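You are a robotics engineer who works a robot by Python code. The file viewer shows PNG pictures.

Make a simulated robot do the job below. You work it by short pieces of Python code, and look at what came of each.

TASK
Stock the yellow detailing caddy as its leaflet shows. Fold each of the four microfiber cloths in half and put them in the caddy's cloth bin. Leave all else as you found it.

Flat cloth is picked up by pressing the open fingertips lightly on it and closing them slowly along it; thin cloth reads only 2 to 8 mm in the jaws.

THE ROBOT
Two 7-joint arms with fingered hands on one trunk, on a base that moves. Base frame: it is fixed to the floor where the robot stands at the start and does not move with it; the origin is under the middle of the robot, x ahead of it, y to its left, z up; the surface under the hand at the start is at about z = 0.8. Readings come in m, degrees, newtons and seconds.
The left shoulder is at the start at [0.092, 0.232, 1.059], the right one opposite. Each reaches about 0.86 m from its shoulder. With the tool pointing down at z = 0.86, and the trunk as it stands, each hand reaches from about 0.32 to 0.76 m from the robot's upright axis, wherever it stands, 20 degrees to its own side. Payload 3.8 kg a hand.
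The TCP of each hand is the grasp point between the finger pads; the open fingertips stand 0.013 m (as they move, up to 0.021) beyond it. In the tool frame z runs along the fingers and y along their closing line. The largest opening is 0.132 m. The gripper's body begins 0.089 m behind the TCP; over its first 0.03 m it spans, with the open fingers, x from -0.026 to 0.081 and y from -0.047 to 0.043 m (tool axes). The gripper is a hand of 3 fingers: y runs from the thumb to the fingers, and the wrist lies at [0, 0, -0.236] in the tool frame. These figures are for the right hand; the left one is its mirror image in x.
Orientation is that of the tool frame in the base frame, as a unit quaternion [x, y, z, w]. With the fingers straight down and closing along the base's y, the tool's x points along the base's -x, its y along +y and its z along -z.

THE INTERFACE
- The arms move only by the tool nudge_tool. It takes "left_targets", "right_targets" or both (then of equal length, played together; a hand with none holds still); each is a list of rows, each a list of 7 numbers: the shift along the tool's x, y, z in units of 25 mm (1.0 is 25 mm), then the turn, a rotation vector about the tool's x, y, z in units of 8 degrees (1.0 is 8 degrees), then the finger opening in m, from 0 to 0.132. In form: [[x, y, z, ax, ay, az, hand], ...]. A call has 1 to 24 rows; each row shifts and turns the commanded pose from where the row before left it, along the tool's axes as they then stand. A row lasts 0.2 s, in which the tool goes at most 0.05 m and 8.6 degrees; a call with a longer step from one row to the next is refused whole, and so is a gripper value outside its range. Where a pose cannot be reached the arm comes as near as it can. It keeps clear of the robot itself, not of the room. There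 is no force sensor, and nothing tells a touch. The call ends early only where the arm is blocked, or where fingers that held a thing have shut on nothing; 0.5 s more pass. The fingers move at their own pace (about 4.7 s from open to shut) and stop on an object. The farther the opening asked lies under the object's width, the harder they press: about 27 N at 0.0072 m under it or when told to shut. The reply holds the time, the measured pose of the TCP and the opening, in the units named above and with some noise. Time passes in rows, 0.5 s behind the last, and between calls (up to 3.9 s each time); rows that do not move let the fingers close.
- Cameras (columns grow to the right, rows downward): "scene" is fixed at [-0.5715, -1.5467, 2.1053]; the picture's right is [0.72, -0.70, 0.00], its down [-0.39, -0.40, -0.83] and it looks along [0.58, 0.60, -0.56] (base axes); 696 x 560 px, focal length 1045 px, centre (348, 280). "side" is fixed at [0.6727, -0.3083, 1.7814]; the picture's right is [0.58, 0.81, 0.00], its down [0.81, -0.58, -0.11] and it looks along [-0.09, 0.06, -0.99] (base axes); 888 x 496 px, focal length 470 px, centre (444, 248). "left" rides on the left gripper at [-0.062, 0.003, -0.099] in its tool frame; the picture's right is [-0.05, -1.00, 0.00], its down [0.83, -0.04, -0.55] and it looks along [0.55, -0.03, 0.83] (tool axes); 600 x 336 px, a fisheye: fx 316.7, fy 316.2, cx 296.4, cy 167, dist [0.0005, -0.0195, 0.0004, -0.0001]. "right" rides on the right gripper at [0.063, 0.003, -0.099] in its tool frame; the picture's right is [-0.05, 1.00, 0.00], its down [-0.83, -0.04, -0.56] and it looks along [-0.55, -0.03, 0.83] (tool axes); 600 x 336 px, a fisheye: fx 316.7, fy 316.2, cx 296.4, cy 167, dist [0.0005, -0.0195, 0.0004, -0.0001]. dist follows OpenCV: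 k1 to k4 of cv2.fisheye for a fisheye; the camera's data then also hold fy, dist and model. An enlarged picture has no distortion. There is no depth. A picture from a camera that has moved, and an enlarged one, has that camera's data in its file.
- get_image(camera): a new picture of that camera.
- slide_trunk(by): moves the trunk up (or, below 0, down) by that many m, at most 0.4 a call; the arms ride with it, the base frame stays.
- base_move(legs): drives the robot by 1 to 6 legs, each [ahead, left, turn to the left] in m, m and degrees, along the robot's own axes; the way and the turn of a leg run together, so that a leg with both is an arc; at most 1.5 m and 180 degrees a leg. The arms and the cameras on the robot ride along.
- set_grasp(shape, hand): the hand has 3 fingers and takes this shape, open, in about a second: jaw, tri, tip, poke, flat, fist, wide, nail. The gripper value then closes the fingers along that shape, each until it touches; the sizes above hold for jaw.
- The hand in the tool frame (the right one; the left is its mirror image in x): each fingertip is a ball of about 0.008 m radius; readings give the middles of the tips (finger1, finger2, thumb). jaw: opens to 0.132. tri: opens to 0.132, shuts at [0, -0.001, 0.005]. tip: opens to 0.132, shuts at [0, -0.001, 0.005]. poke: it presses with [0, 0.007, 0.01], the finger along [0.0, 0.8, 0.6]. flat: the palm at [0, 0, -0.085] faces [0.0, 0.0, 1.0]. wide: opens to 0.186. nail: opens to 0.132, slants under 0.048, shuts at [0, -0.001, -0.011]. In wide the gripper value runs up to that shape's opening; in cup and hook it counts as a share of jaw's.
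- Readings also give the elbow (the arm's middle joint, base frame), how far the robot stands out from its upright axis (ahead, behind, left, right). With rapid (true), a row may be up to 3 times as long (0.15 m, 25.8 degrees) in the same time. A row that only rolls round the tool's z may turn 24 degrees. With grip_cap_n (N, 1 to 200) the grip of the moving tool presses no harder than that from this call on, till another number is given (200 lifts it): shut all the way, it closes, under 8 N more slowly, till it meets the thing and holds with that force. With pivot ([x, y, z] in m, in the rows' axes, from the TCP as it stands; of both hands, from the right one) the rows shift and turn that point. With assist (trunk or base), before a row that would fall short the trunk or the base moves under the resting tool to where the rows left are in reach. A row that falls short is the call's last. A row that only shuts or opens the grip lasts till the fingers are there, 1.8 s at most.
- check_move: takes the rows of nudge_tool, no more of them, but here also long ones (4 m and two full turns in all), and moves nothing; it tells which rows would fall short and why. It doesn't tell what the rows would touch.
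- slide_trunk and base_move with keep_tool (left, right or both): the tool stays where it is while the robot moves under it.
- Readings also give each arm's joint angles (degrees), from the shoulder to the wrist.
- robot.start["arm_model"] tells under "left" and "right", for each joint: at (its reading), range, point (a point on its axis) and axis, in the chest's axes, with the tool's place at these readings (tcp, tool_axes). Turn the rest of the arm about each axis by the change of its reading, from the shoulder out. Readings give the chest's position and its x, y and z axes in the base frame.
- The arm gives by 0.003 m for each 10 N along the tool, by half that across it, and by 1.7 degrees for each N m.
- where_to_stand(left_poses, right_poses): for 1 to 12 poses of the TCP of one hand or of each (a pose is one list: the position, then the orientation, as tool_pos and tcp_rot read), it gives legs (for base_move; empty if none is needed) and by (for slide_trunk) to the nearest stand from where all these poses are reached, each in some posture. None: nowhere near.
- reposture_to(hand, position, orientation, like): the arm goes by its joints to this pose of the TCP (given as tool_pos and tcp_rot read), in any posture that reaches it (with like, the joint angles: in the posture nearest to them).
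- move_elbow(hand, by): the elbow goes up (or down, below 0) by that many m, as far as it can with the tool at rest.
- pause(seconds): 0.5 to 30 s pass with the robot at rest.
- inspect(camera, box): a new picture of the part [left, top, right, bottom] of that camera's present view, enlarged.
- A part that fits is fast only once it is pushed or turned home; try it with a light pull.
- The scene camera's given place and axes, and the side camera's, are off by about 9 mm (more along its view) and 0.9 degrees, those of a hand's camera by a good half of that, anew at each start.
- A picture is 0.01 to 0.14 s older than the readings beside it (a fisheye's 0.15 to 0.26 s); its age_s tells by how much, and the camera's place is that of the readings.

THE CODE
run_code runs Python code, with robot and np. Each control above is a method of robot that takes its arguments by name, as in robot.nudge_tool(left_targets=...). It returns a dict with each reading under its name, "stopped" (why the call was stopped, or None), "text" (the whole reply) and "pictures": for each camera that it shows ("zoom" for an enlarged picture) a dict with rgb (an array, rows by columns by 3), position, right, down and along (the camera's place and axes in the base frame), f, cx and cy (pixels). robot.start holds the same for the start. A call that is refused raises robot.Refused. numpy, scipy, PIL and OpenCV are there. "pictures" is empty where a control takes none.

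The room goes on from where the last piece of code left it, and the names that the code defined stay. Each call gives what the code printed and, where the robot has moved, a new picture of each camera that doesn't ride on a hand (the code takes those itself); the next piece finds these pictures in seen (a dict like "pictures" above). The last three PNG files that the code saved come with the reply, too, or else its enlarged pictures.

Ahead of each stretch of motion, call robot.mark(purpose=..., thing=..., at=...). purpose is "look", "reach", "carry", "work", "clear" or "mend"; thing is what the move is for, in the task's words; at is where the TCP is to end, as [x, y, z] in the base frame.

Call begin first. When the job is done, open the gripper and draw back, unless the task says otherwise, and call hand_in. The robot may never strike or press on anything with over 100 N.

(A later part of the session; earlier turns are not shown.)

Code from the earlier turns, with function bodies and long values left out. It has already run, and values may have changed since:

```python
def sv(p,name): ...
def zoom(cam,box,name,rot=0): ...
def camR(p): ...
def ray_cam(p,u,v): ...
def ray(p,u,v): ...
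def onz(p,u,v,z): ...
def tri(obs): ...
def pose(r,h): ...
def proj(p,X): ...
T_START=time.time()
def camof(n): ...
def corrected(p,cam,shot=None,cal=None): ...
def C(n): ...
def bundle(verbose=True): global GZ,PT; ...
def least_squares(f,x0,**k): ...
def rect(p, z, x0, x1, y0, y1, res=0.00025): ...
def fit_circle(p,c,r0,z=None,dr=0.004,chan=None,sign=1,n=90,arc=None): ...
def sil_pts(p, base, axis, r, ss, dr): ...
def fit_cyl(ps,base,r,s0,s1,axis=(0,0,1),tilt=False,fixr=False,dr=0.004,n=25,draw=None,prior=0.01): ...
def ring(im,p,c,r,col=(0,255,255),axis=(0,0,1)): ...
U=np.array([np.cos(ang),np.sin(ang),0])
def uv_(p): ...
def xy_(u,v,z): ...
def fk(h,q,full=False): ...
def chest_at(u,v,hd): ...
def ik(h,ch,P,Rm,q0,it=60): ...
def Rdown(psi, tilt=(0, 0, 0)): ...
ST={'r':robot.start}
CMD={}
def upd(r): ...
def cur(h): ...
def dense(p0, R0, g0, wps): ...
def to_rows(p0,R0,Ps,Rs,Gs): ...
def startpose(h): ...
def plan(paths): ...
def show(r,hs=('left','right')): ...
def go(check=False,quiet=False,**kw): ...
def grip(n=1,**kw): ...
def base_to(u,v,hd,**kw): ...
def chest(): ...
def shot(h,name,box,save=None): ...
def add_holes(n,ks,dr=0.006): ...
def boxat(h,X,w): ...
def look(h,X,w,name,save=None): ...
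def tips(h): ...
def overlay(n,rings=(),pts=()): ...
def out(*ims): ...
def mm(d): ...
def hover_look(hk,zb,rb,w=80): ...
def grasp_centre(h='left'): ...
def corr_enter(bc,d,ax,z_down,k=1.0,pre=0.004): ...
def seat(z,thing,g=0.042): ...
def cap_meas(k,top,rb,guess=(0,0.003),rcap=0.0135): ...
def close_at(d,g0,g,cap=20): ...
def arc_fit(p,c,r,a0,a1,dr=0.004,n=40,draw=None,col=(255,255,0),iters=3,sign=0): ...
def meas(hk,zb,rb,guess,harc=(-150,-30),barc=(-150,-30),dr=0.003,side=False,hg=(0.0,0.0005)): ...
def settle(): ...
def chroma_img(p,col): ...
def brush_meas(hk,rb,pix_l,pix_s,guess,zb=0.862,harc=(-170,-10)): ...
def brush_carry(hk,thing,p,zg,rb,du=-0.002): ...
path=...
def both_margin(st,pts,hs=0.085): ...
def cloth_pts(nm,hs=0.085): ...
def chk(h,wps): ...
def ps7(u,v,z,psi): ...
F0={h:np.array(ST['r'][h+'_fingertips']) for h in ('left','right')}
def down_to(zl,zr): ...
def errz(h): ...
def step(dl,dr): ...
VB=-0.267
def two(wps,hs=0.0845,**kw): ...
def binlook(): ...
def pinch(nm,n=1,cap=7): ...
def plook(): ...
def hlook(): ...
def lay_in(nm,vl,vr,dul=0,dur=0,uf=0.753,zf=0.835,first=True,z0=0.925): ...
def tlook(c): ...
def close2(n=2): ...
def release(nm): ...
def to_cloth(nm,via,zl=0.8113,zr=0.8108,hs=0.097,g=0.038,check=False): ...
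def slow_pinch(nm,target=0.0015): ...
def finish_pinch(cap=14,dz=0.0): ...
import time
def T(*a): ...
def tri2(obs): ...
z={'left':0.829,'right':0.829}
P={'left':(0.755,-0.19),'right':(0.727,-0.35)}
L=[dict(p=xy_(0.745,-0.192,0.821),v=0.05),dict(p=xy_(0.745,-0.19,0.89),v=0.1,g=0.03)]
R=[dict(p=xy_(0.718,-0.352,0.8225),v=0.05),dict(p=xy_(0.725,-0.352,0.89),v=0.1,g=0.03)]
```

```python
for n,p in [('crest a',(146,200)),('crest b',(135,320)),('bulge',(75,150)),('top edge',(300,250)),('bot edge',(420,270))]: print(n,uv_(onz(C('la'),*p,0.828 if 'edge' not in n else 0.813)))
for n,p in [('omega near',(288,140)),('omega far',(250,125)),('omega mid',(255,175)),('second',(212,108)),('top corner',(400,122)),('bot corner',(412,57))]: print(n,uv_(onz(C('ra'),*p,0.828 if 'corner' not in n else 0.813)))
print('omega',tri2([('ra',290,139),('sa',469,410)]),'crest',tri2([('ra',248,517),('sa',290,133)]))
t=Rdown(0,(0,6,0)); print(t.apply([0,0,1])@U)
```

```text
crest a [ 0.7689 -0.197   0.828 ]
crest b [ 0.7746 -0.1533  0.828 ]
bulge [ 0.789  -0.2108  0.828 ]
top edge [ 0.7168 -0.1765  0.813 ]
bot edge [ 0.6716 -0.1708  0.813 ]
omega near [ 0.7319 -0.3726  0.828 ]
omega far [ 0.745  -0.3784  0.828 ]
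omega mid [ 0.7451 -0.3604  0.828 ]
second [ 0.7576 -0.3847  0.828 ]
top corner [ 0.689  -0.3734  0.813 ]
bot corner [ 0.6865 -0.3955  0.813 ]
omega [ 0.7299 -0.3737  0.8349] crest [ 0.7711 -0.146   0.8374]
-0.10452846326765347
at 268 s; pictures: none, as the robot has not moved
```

```python
RL=Rdown(0,(0,-7,0))
L=[dict(p=xy_(0.760,-0.175,0.86),R=RL,g=0.03,v=0.1,b=0.01),dict(p=xy_(0.7615,-0.175,0.8275),v=0.05)]
R=[dict(p=xy_(0.738,-0.363,0.86),R=Rdown(180),g=0.027,v=0.1,b=0.01),dict(p=xy_(0.738,-0.363,0.828),v=0.05)]
robot.mark(purpose='mend',thing='green microfiber cloth',at=L[-1]['p'].tolist())
go(left=L,right=R)
look('right',xy_(0.74,-0.36,0.82),130,'rb'); look('left',xy_(0.76,-0.18,0.82),130,'lb')
r=grip(left=0.0,right=0.0,grip_cap_n=12)
if r['stopped']: [CMD.__setitem__(h,cur(h)) for h in F0]
look('right',xy_(0.74,-0.36,0.82),130,'ra'); look('left',xy_(0.755,-0.18,0.82),130,'la'); look('scene',xy_(0.73,VB,0.84),68,'sa')
for h in F0: print(h,ST['r'][h+'_fingertips'])
out(np.hstack([overlay('lb'),overlay('rb')]),np.hstack([overlay('la'),overlay('ra')]),overlay('sa'))
```

```text
7 rows
left uvz [ 0.761  -0.1751  0.8266] gap 0.0294 q [115.5, 42.6, -74.6, 71.2, 86.2, -86.4, 54.5] err [-0.5  0.1 -0.9] [-0.02  0.22 -0.05]
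right uvz [ 0.7383 -0.3624  0.8273] gap 0.0275 q [116.4, 46.8, -77.5, 72.3, -85.9, 88.8, 50.8] err [ 0.4  0.5 -0.7] [-0.25 -0.05 -0.03]
t 269.9 stopped None base [0.0584, -0.2713, -14.2] chest [0.1054, -0.283, 1.0432]
left uvz [ 0.7612 -0.175   0.8281] gap 0.0 q [115.6, 42.6, -74.5, 71.2, 86.3, -86.4, 54.5] err [-0.3  0.1  0.6] [-0.05  0.06  0.11]
right uvz [ 0.738  -0.3623  0.8281] gap 0.0 q [116.4, 46.9, -77.5, 72.3, -85.9, 88.8, 50.8] err [0.1 0.6 0.1] [-0.18 -0.14 -0.03]
t 272.0 stopped None base [0.0584, -0.2713, -14.2] chest [0.1051, -0.2829, 1.0433]
left [[-0.0123, 0.0062, 0.0068], [0.0118, 0.0045, 0.0057], [0.0001, -0.0076, 0.0044]]
right [[0.0118, 0.0048, 0.0053], [-0.0115, 0.0048, 0.0062], [-0.0002, -0.0079, 0.005]]
at 272 s; pictures: scene, side, a.png, b.png, c.png
```

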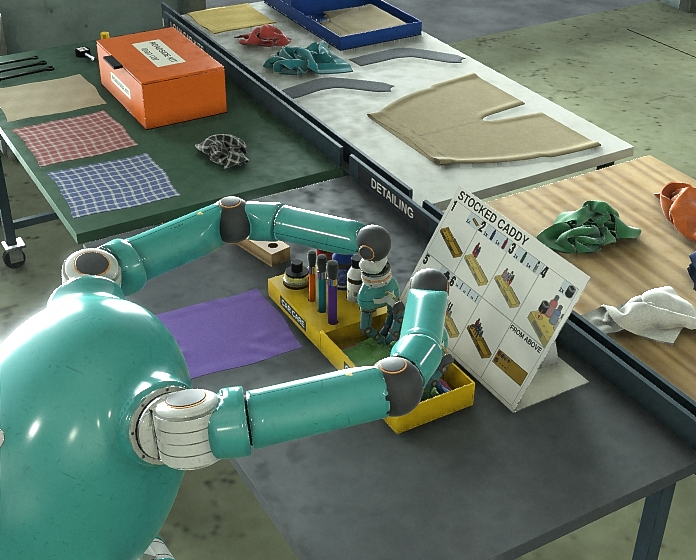

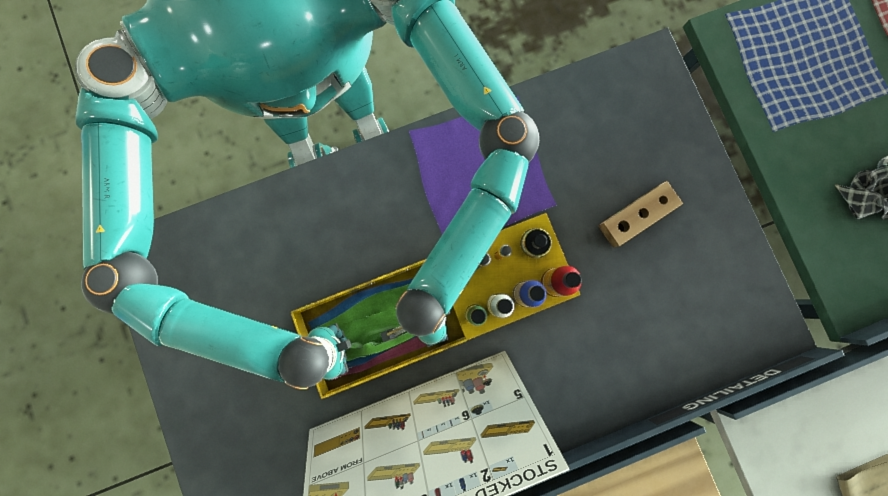

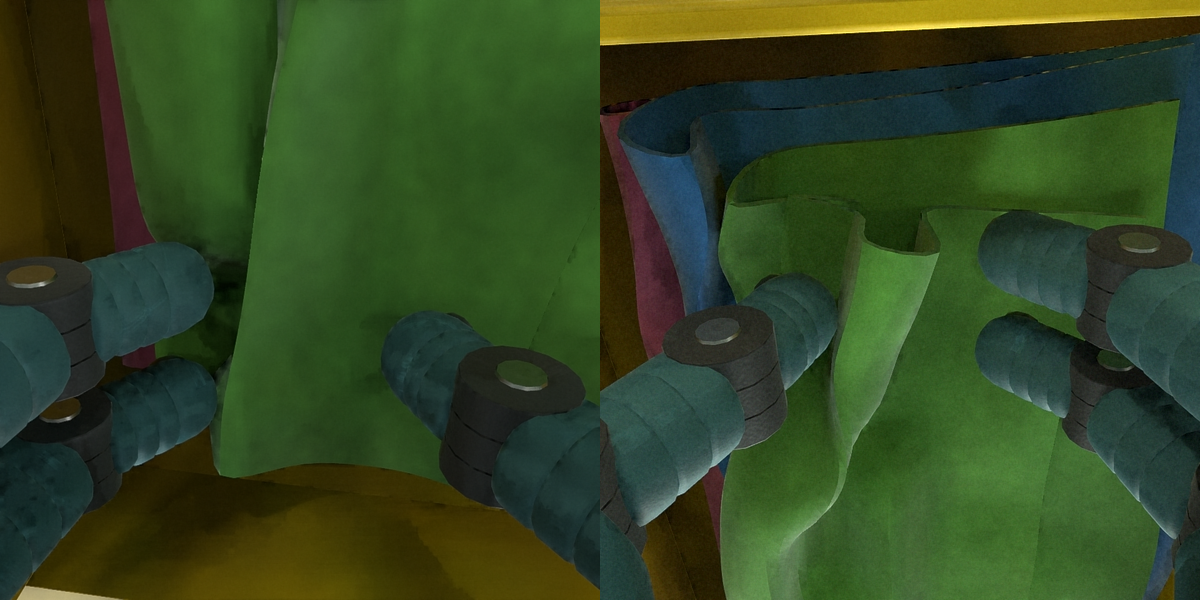

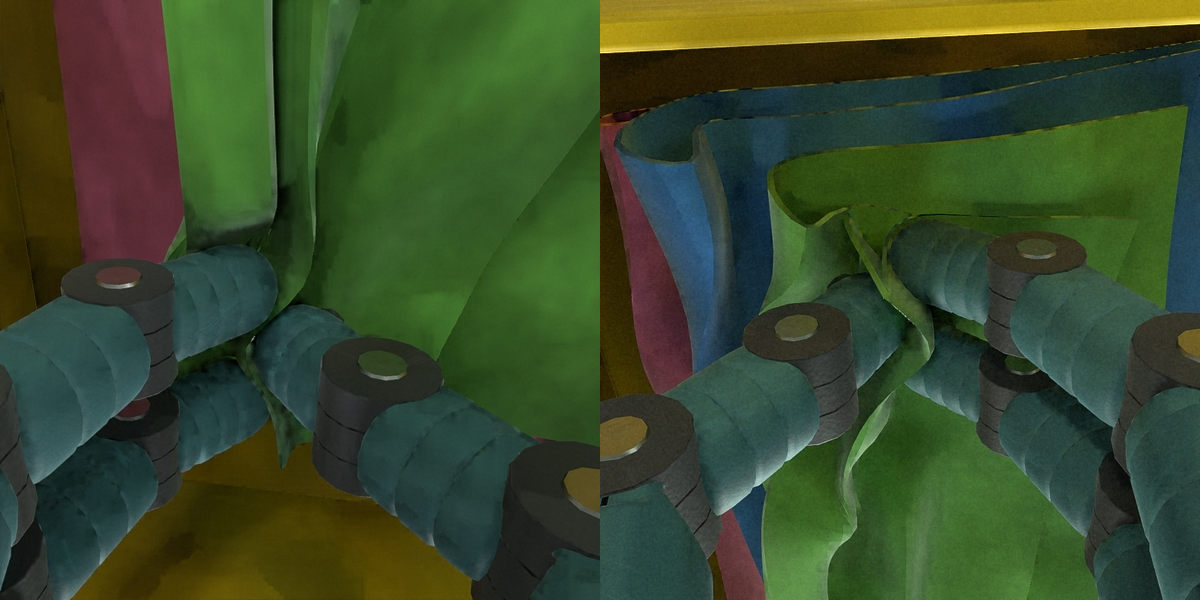

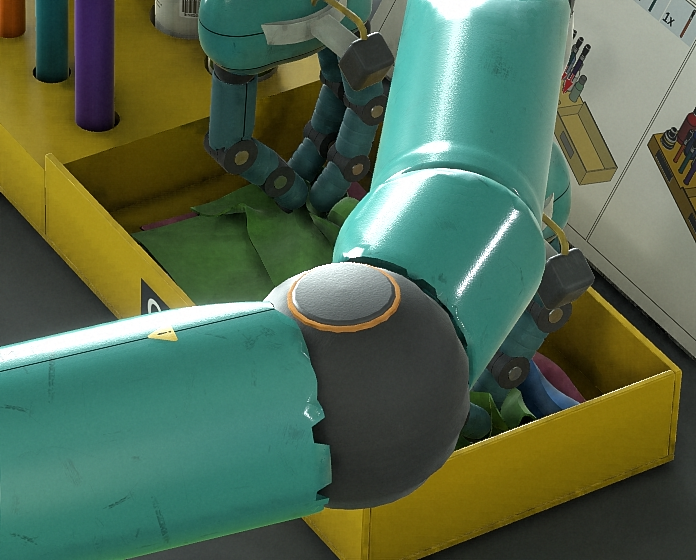

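```python
L=[dict(p=xy_(0.762,-0.175,0.86),R=Rdown(0),v=0.06,b=0.01),dict(p=xy_(0.775,-0.176,0.897),v=0.06)]
R=[dict(p=xy_(0.748,-0.364,0.86),v=0.06,b=0.01),dict(p=xy_(0.772,-0.367,0.897),v=0.06)]
robot.mark(purpose='mend',thing='green microfiber cloth',at=L[-1]['p'].tolist())
go(left=L,right=R,grip_cap_n=16)
look('right',xy_(0.75,-0.36,0.84),150,'ra'); look('left',xy_(0.75,-0.18,0.84),150,'la'); look('scene',xy_(0.73,VB,0.85),68,'sa'); look('side',xy_(0.73,VB,0.82),62,'da')
out(np.hstack([overlay('la'),overlay('ra')]),overlay('da'),overlay('sa')); print(time.time()-T_START)
```

```text
8 rows
left uvz [ 0.7753 -0.1768  0.8968] gap 0.0 q [122.8, 35.6, -71.6, 50.8, 92.1, -98.0, 42.9] err [ 0.1 -0.8 -0.2] [ 0.07 -0.09  0.06]
right uvz [ 0.7719 -0.3652  0.8969] gap 0.0 q [123.3, 42.2, -76.1, 56.7, -83.9, 95.9, 41.8] err [ 0.3  1.8 -0.1] [-0.25 -0.05 -0.03]
t 274.1 stopped None base [0.0584, -0.2713, -14.2] chest [0.1053, -0.2831, 1.0432]
4852.072950363159
at 274 s; pictures: scene, side, a.png, b.png, c.png
```

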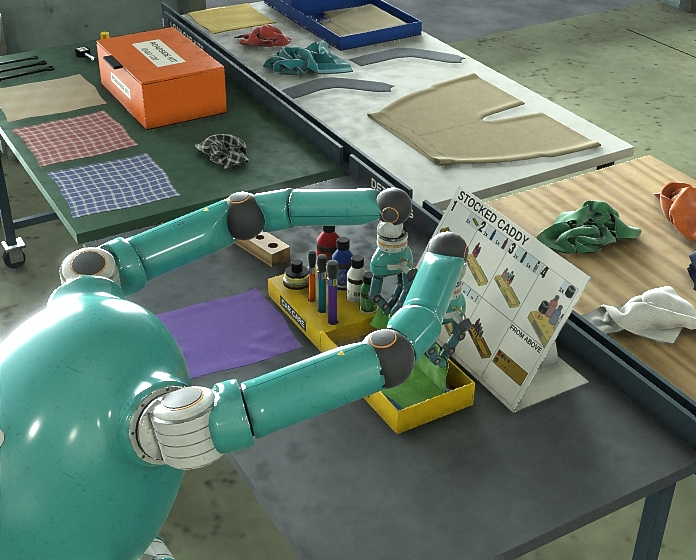

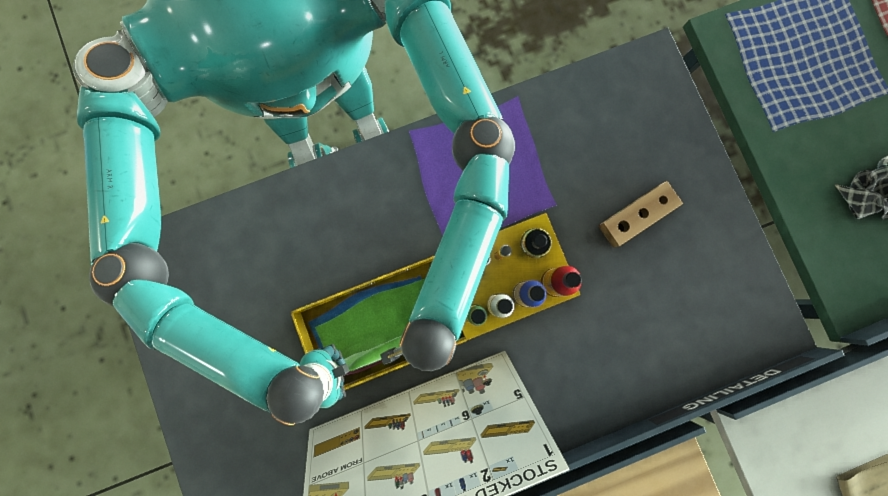

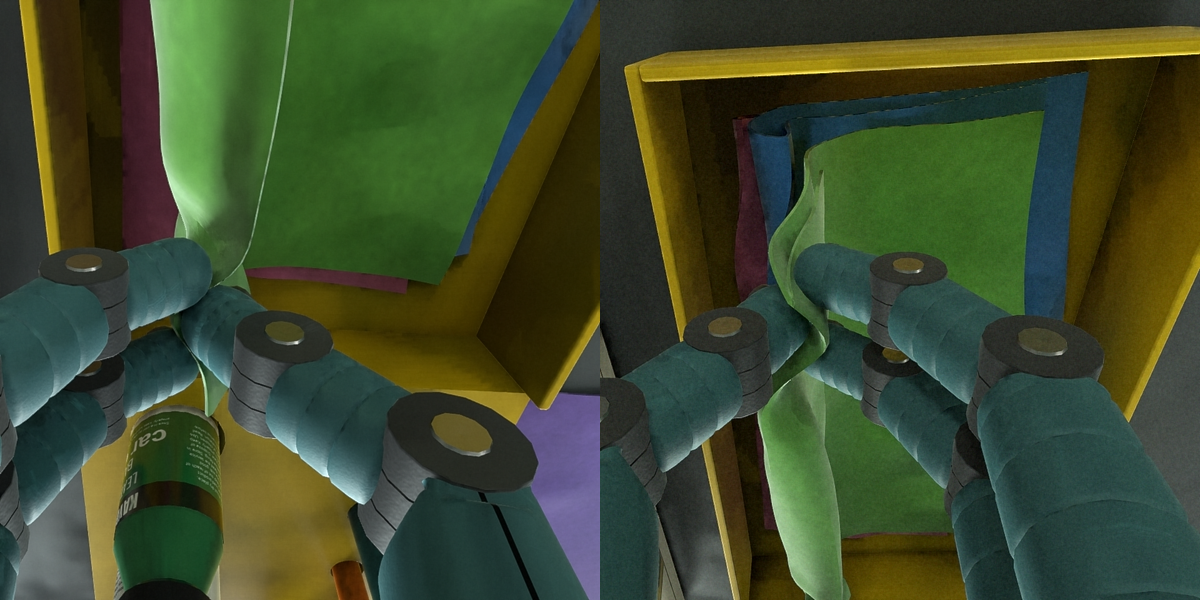

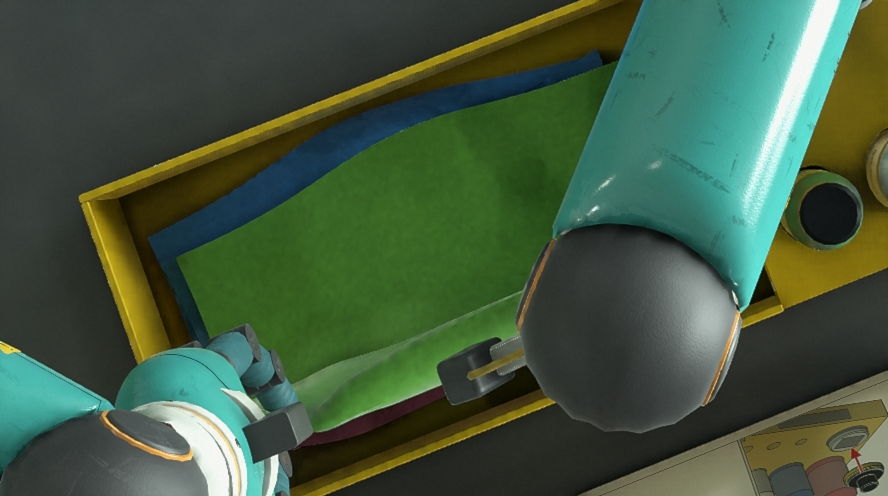

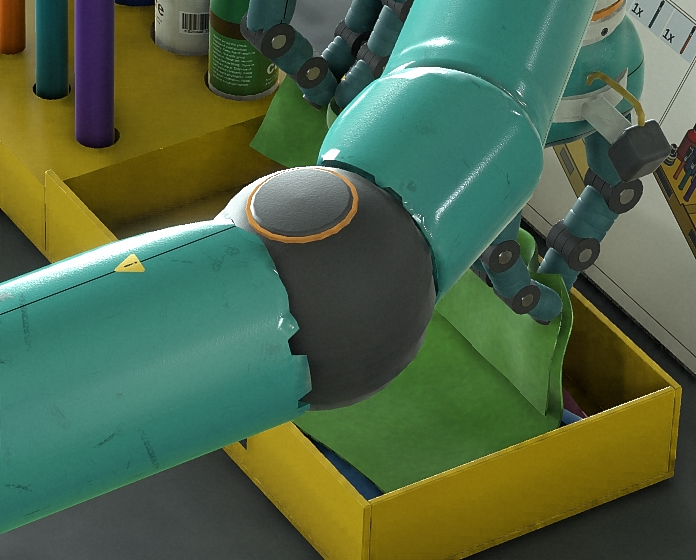

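```python
bR=uv_(onz(C('ra'),443,112,0.812)); bL=uv_(onz(C('la'),440,284,0.810)); fR=tri2([('ra',223,170),('sa',546,416)]); print(bR,bL,'flapR',fR)
L=[dict(p=xy_(0.735,-0.176,0.895),v=0.07,b=0.02),dict(p=xy_(0.690,-0.176,0.872),v=0.06,b=0.004),dict(p=xy_(0.690,-0.176,0.862),v=0.04,b=0.004),dict(p=xy_(0.712,-0.176,0.848),v=0.04,b=0.01),dict(p=xy_(0.724,-0.176,0.832),v=0.04)]
R=[dict(p=xy_(0.738,-0.367,0.895),v=0.07,b=0.02),dict(p=xy_(0.697,-0.367,0.872),v=0.06,b=0.004),dict(p=xy_(0.697,-0.367,0.862),v=0.04,b=0.004),dict(p=xy_(0.719,-0.367,0.848),v=0.04,b=0.01),dict(p=xy_(0.731,-0.367,0.832),v=0.04)]
robot.mark(purpose='mend',thing='green microfiber cloth',at=L[-1]['p'].tolist())
go(left=L,right=R)
look('right',xy_(0.73,-0.35,0.82),160,'ra'); look('left',xy_(0.72,-0.18,0.82),160,'la'); look('scene',xy_(0.73,VB,0.84),68,'sa'); look('side',xy_(0.73,VB,0.82),62,'da')
out(np.hstack([overlay('la'),overlay('ra')]),overlay('da'),overlay('sa')); print(time.time()-T_START)
```

```text
[ 0.6857 -0.3966  0.812 ] [ 0.6722 -0.1486  0.81  ] flapR [ 0.7641 -0.386   0.836 ]
15 rows
left uvz [ 0.7241 -0.1758  0.8317] gap 0.0 q [115.3, 43.4, -73.6, 73.9, 91.6, -91.3, 56.3] err [ 0.1  0.1 -0.3] [ 0.07 -0.09  0.06]
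right uvz [ 0.7311 -0.3654  0.8324] gap 0.0 q [115.9, 48.2, -76.4, 74.5, -85.9, 89.5, 51.6] err [0.5 1.5 0.4] [0.02 0.16 0.06]
t 277.8 stopped None base [0.0583, -0.2713, -14.2] chest [0.1049, -0.2827, 1.0443]
4895.6122879981995
at 278 s; pictures: scene, side, a.png, b.png, c.png
```

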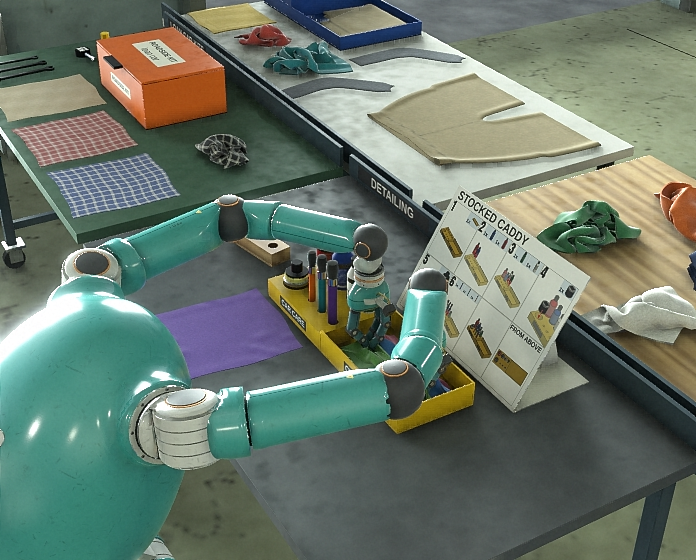

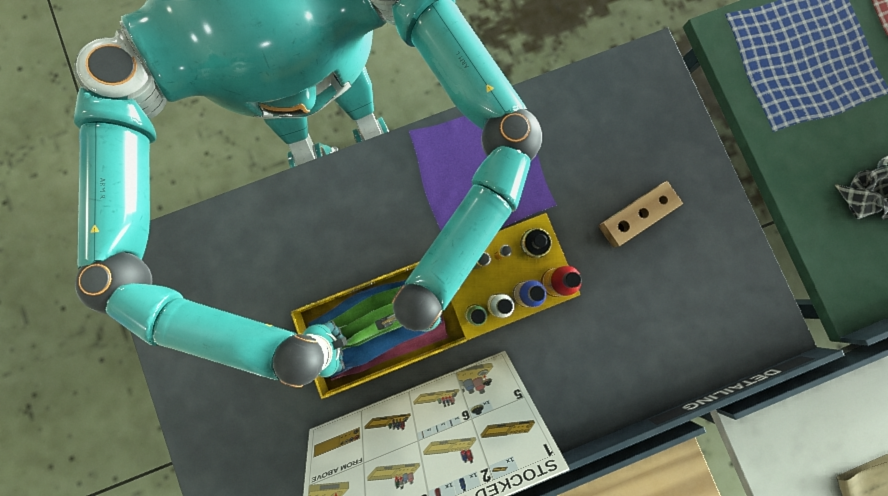

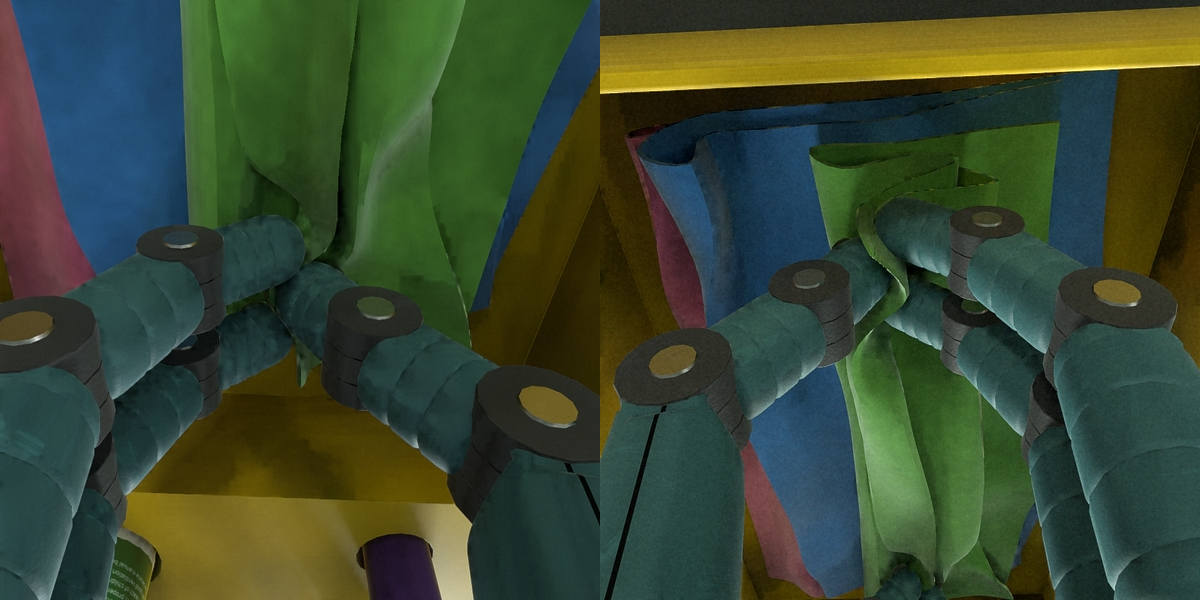

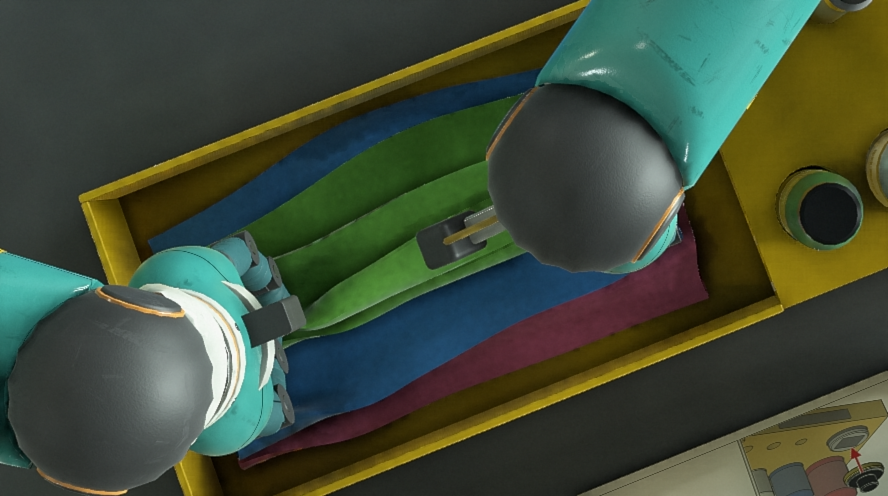

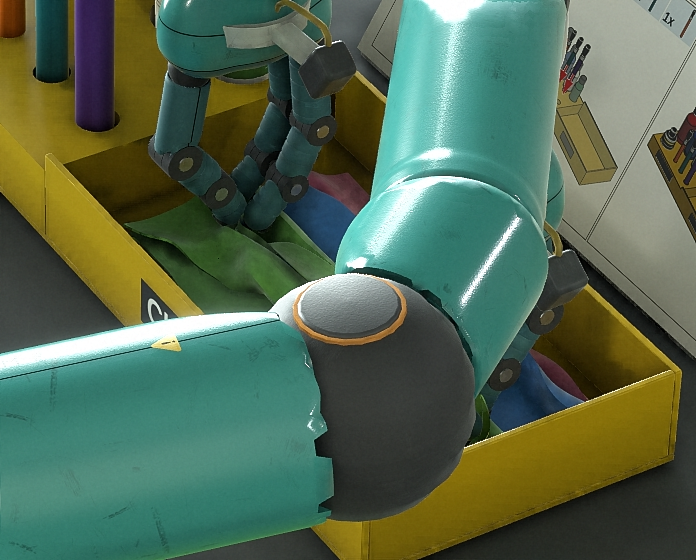

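```python
def pair(u,z,tilt=0,dzl=0.0,**k):
    return dict(p=xy_(u,-0.176,z+dzl),R=Rdown(0,(0,-tilt,0)),**k),dict(p=xy_(u,-0.367,z),R=Rdown(180,(0,-tilt,0)),**k)
W=[pair(0.715,0.90,0,v=0.1,b=0.02),pair(0.675,1.02,14,v=0.14,b=0.03),pair(0.56,1.03,14,v=0.16,b=0.03),pair(0.465,1.01,10,dzl=0.01,v=0.14)]
L=[w[0] for w in W]; R=[w[1] for w in W]
r=go(check=True,left=L,right=R)
if 'every row' in r['text']:
    robot.mark(purpose='mend',thing='green microfiber cloth',at=L[-1]['p'].tolist())
    go(left=L,right=R,grip_cap_n=20)
    look('right',xy_(0.47,-0.36,0.88),168,'ra'); look('left',xy_(0.47,-0.18,0.88),168,'la'); look('scene',xy_(0.48,VB,0.9),90,'sa'); look('side',xy_(0.66,VB,0.82),90,'da')
    out(np.hstack([overlay('la'),overlay('ra')]),overlay('da'),overlay('sa'))
print(time.time()-T_START)
```

```text
17 rows: every row is in reach
left fingertips at the last pose, as now bent (base frame): [[0.411, -0.295, 1.015], [0.418, -0.272, 1.015], [0.403, -0.281, 1.014]]
right fingertips at the last pose, as now bent (base frame): [[0.357, -0.478, 1.004], [0.363, -0.454, 1.003], [0.371, -0.469, 1.006]]
17 rows
left uvz [ 0.4646 -0.1757  1.0199] gap 0.0 q [140.4, 60.6, -62.4, 128.0, 117.8, -98.3, 103.1] err [-0.3  0.4 -0.1] [-0.    0.11  0.09]
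right uvz [ 0.4649 -0.3659  1.0095] gap 0.0 q [138.6, 69.4, -62.8, 132.9, -61.7, 97.1, 98.0] err [ 0.1  1.1 -0.5] [-0.07  0.03 -0.16]
t 281.7 stopped None base [0.0584, -0.2713, -14.2] chest [0.1055, -0.2828, 1.0434]
Traceback (most recent call last):
  File "code111", line 9, in <module>
    look('right',xy_(0.47,-0.36,0.88),168,'ra'); look('left',xy_(0.47,-0.18,0.88),168,'la'); look('scene',xy_(0.48,VB,0.9),90,'sa'); look('side',xy_(0.66,VB,0.82),90,'da')
                 ~~~^^^^^^^^^^^^^^^^^
  File "code14", line 6, in xy_
    def xy_(u,v,z): return u*U+v*V+z*W
                                   ~^~
TypeError: can't multiply sequence by non-int of type 'float'
at 282 s; pictures: scene, side
```

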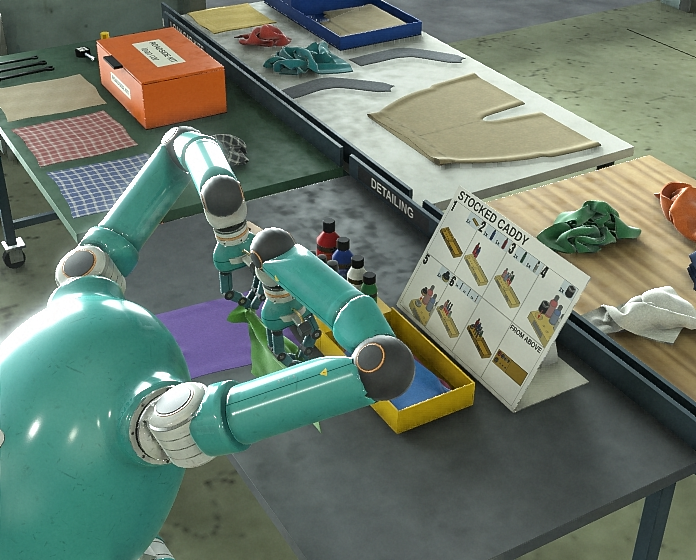

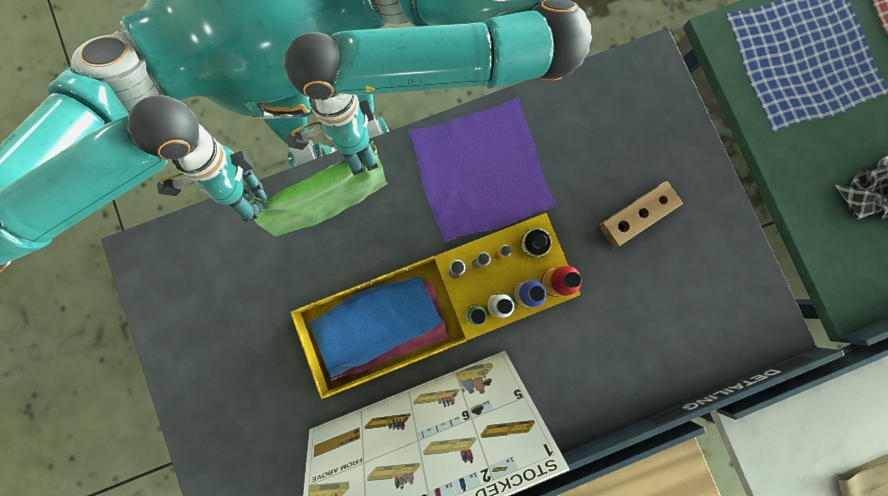

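```python
W=np.array([0,0,1.0])
look('right',xy_(0.47,-0.36,0.88),168,'ra'); look('left',xy_(0.47,-0.18,0.88),168,'la'); look('scene',xy_(0.48,VB,0.9),90,'sa'); look('side',xy_(0.58,VB,0.82),100,'da')
out(np.hstack([overlay('la'),overlay('ra')]),overlay('da'),overlay('sa'))
```

```text
at 285 s; pictures: a.png, b.png, c.png
```

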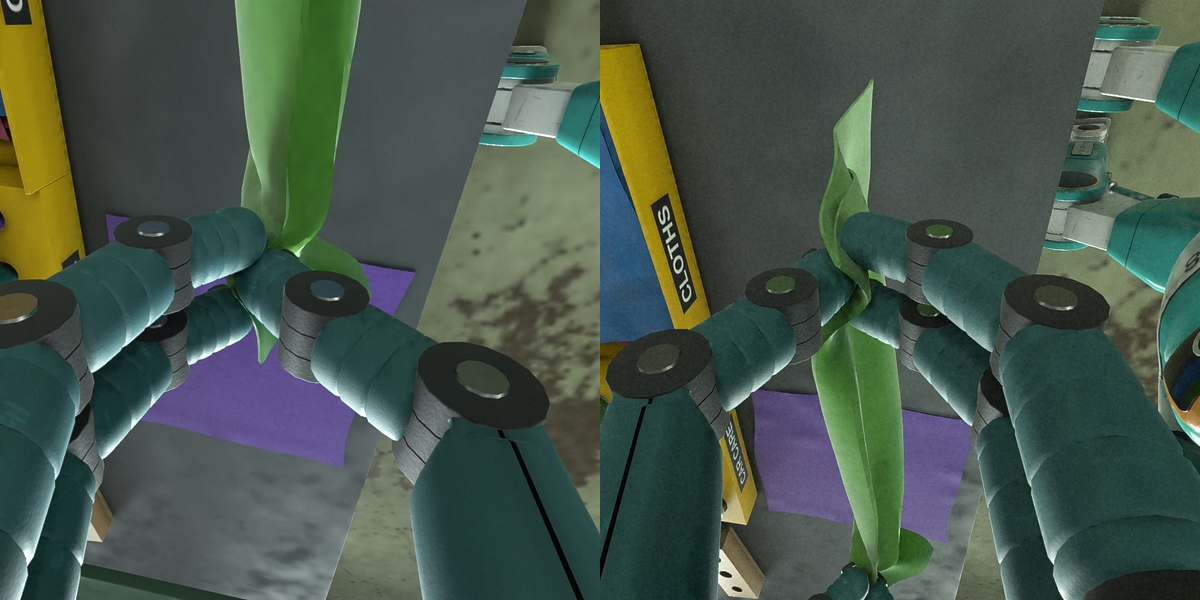

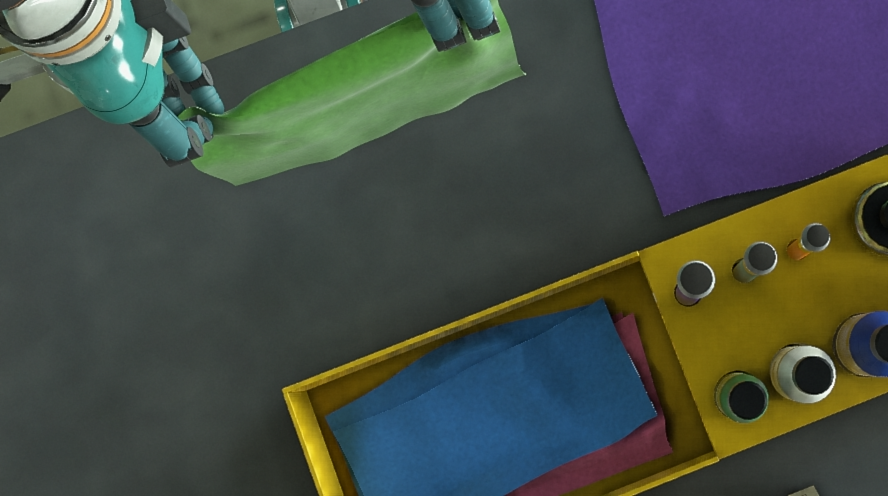

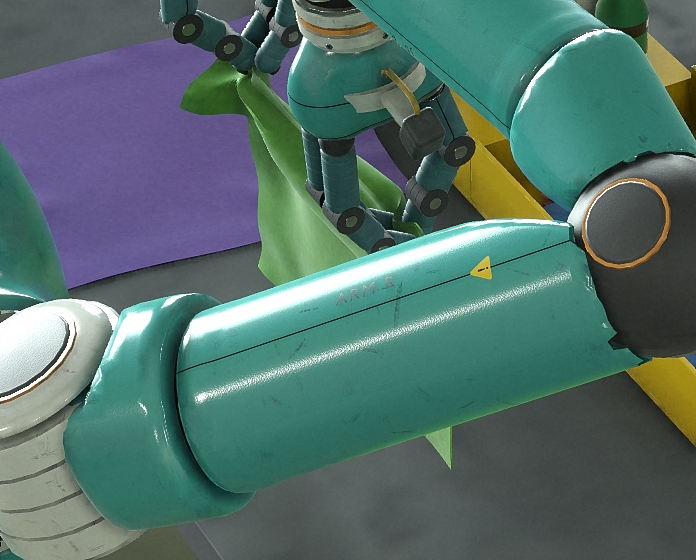

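```python
cR=tri2([('ra',272,79),('sa',451,468),('da',237,184)]); cL=tri2([('da',526,73),('sa',259,267)])
Lr=1.0095-cR[2]; Ll=1.02-cL[2]; print(cR,cL,Lr,Ll)
assert 0.16<Lr<0.21 and 0.16<Ll<0.22
def path(v,Lh,o,u0=0.462):
    rem=Lh-0.118; uf=u0+0.118
    P=[dict(p=xy_(u0+0.008,v,0.80+Lh-0.003),R=Rdown(o,(0,-6,0)),v=0.1,b=0.01),dict(p=xy_(uf,v,0.803+rem),R=Rdown(o),v=0.12,b=0.004)]
    for a in (30,58): P.append(dict(p=xy_(uf-rem*np.sin(np.radians(a)),v,0.806+rem*np.cos(np.radians(a))),v=0.08,b=0.01))
    P.append(dict(p=xy_(uf-rem+0.006,v,0.826),v=0.06)); return P
L=path(-0.176,Ll,0); R=path(-0.367,Lr,180)
r=go(check=True,left=L,right=R)
if 'every row' in r['text']:
    robot.mark(purpose='mend',thing='green microfiber cloth',at=L[-1]['p'].tolist())
    go(left=L,right=R)
    look('right',xy_(0.54,-0.36,0.81),150,'ra'); look('left',xy_(0.54,-0.18,0.81),150,'la'); look('scene',xy_(0.53,VB,0.82),70,'sa'); look('side',xy_(0.53,VB,0.81),70,'da')
    out(np.hstack([overlay('la'),overlay('ra')]),overlay('da'),overlay('sa'))
print(time.time()-T_START)
```

```text
[ 0.4759 -0.3979  0.8544] [ 0.4716 -0.1522  0.8364] 0.155073993387284 0.1835824709243956
Traceback (most recent call last):
  File "code113", line 3, in <module>
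    assert 0.16<Lr<0.21 and 0.16<Ll<0.22
           ^^^^^^^^^^^^^^^^^^^^^^^^^^^^^
AssertionError
at 285 s; pictures: none, as the robot has not moved
```

```python
def path(v,Lh,o,u0=0.466):
    rem=Lh-0.116; uf=u0+0.116
    P=[dict(p=xy_(u0+0.008,v,0.80+Lh-0.003),R=Rdown(o,(0,-6,0)),v=0.1,b=0.01),dict(p=xy_(uf,v,0.803+rem),R=Rdown(o),v=0.12,b=0.004)]
    for a in (25,48): P.append(dict(p=xy_(uf-rem*np.sin(np.radians(a)),v,max(0.826,0.806+rem*np.cos(np.radians(a)))),v=0.08,b=0.01))
    P.append(dict(p=xy_(uf-rem+0.004,v,0.825),v=0.06)); return P
L=path(-0.176,Ll,0); R=path(-0.367,Lr,180)
r=go(check=True,left=L,right=R)
if 'every row' in r['text']:
    robot.mark(purpose='mend',thing='green microfiber cloth',at=L[-1]['p'].tolist())
    go(left=L,right=R)
    look('right',xy_(0.54,-0.36,0.81),150,'ra'); look('left',xy_(0.54,-0.18,0.81),150,'la'); look('scene',xy_(0.53,VB,0.82),70,'sa'); look('side',xy_(0.53,VB,0.81),70,'da')
    out(np.hstack([overlay('la'),overlay('ra')]),overlay('da'),overlay('sa'))
print(time.time()-T_START)
```

```text
16 rows: every row is in reach
left fingertips at the last pose, as now bent (base frame): [[0.462, -0.308, 0.819], [0.469, -0.285, 0.819], [0.455, -0.294, 0.82]]
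right fingertips at the last pose, as now bent (base frame): [[0.436, -0.497, 0.82], [0.441, -0.474, 0.819], [0.45, -0.488, 0.82]]
16 rows
left uvz [ 0.518  -0.1769  0.8255] gap 0.0 q [117.5, 57.0, -77.4, 124.8, 95.1, -85.3, 94.4] err [-0.6 -0.8  0.5] [ 0.16 -0.02  0.22]
right uvz [ 0.5474 -0.3656  0.8256] gap 0.0 q [116.1, 64.0, -77.8, 122.4, -84.4, 84.5, 83.7] err [0.8 1.2 0.6] [ 0.16 -0.02  0.22]
t 288.5 stopped None base [0.0584, -0.2713, -14.2] chest [0.1057, -0.283, 1.0398]
5075.771217823029
at 288 s; pictures: scene, side, a.png, b.png, c.png
```

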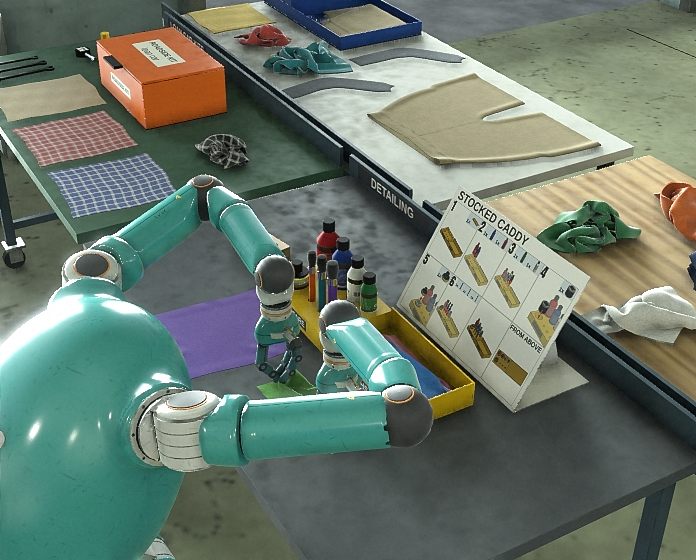

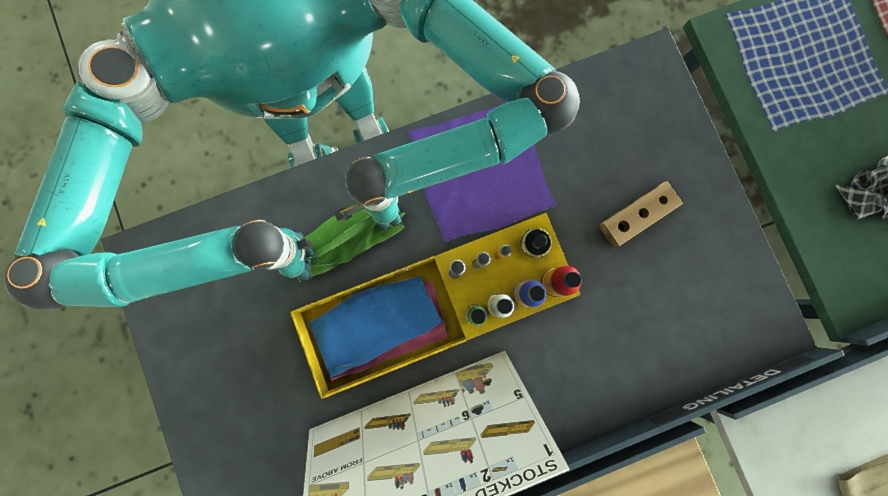

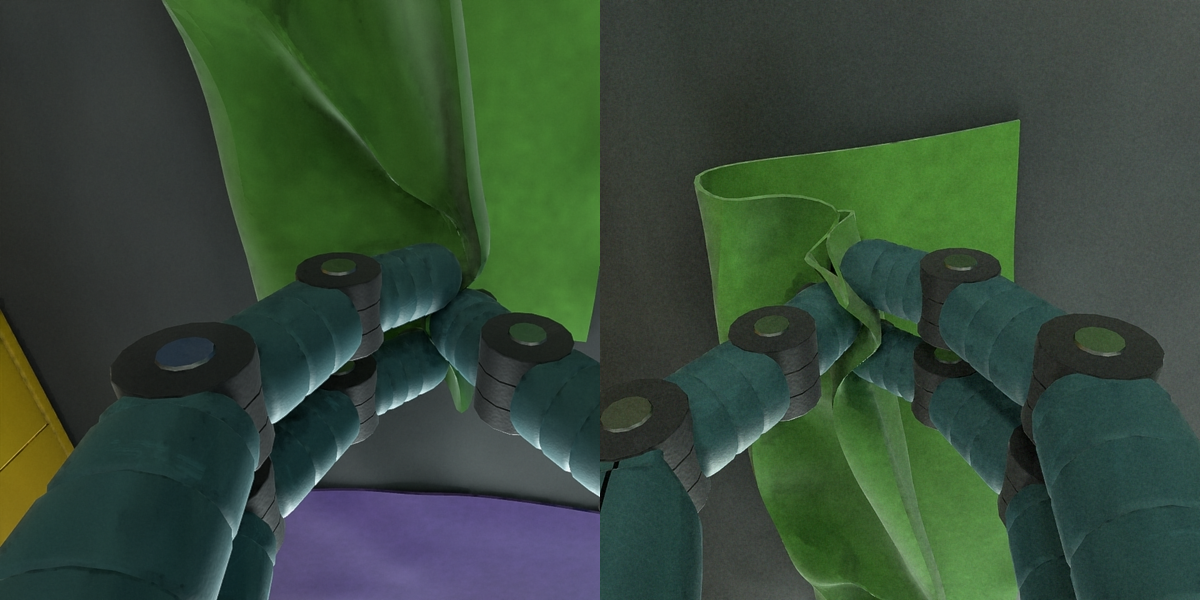

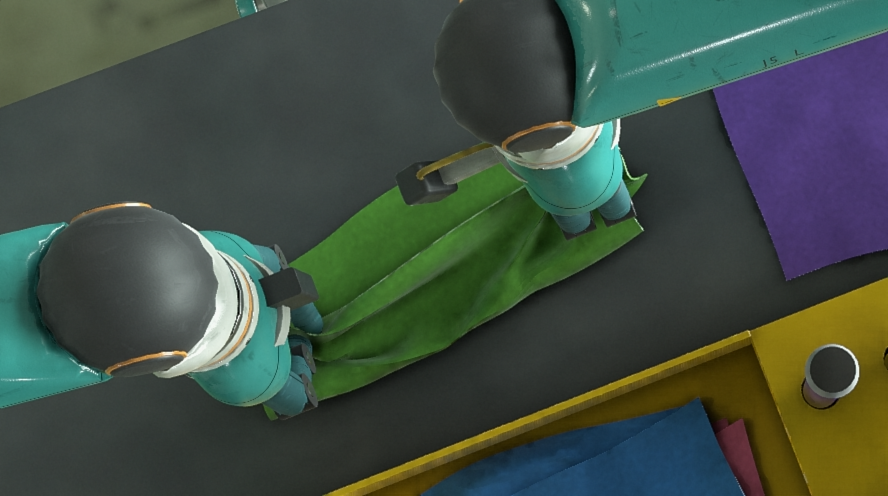

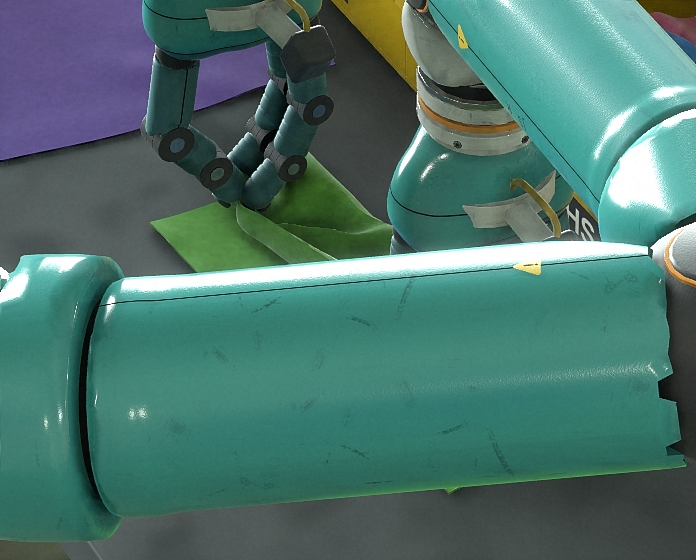

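```python
print('botR',uv_(onz(C('ra'),419,121,0.801)),'foldR',uv_(onz(C('ra'),96,182,0.807)),'botL',uv_(onz(C('la'),588,341,0.801)),uv_(onz(C('sa'),151,222,0.801)),'foldL',uv_(onz(C('la'),250,280,0.807)),uv_(onz(C('da'),643,229,0.807)))
robot.mark(purpose='mend',thing='green microfiber cloth',at=xy_(0.56,-0.18,0.87).tolist())
grip(left=0.018,right=0.018)
go(left=[dict(p=CMD['left'][0]+[0,0,0.03],g=0.028,v=0.07,b=0.015),dict(p=xy_(0.562,-0.18,0.872),g=0.03,v=0.1)],right=[dict(p=CMD['right'][0]+[0,0,0.03],g=0.028,v=0.07,b=0.015),dict(p=xy_(0.572,-0.365,0.872),g=0.03,v=0.1)])
look('right',xy_(0.55,-0.36,0.81),140,'ra'); look('left',xy_(0.55,-0.18,0.81),140,'la'); look('scene',xy_(0.53,VB,0.82),70,'sa'); look('side',xy_(0.53,VB,0.81),70,'da')
out(np.hstack([overlay('la'),overlay('ra')]),overlay('da'),overlay('sa'))
```

```text
botR [ 0.5067 -0.4043  0.801 ] foldR [ 0.584  -0.3953  0.807 ] botL [ 0.4718 -0.1599  0.801 ] [ 0.4773 -0.1578  0.801 ] foldL [ 0.5663 -0.1778  0.807 ] [ 0.5601 -0.1559  0.807 ]
left uvz [ 0.5183 -0.1762  0.8247] gap 0.0179 q [117.4, 57.0, -77.5, 124.8, 95.0, -85.3, 94.3] err [-0.1 -0.2 -0.3] [ 0.16 -0.02  0.22]
right uvz [ 0.5474 -0.3665  0.8246] gap 0.0182 q [115.9, 64.1, -77.9, 122.4, -84.5, 84.5, 83.7] err [ 0.6  0.4 -0.4] [0.09 0.07 0.22]
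t 289.6 stopped None base [0.0584, -0.2713, -14.2] chest [0.106, -0.283, 1.0399]
6 rows
left uvz [ 0.5621 -0.1801  0.8719] gap 0.0282 q [121.1, 56.4, -75.0, 114.4, 100.4, -89.4, 85.6] err [ 0.  -0.1 -0.1] [0.25 0.05 0.22]
right uvz [ 0.572  -0.3642  0.8713] gap 0.0285 q [119.4, 63.4, -75.0, 115.8, -79.4, 88.9, 78.8] err [ 0.2  0.8 -0.7] [0.09 0.07 0.22]
t 291.3 stopped None base [0.0583, -0.2713, -14.2] chest [0.1051, -0.2828, 1.0438]
at 291 s; pictures: scene, side, a.png, b.png, c.png
```

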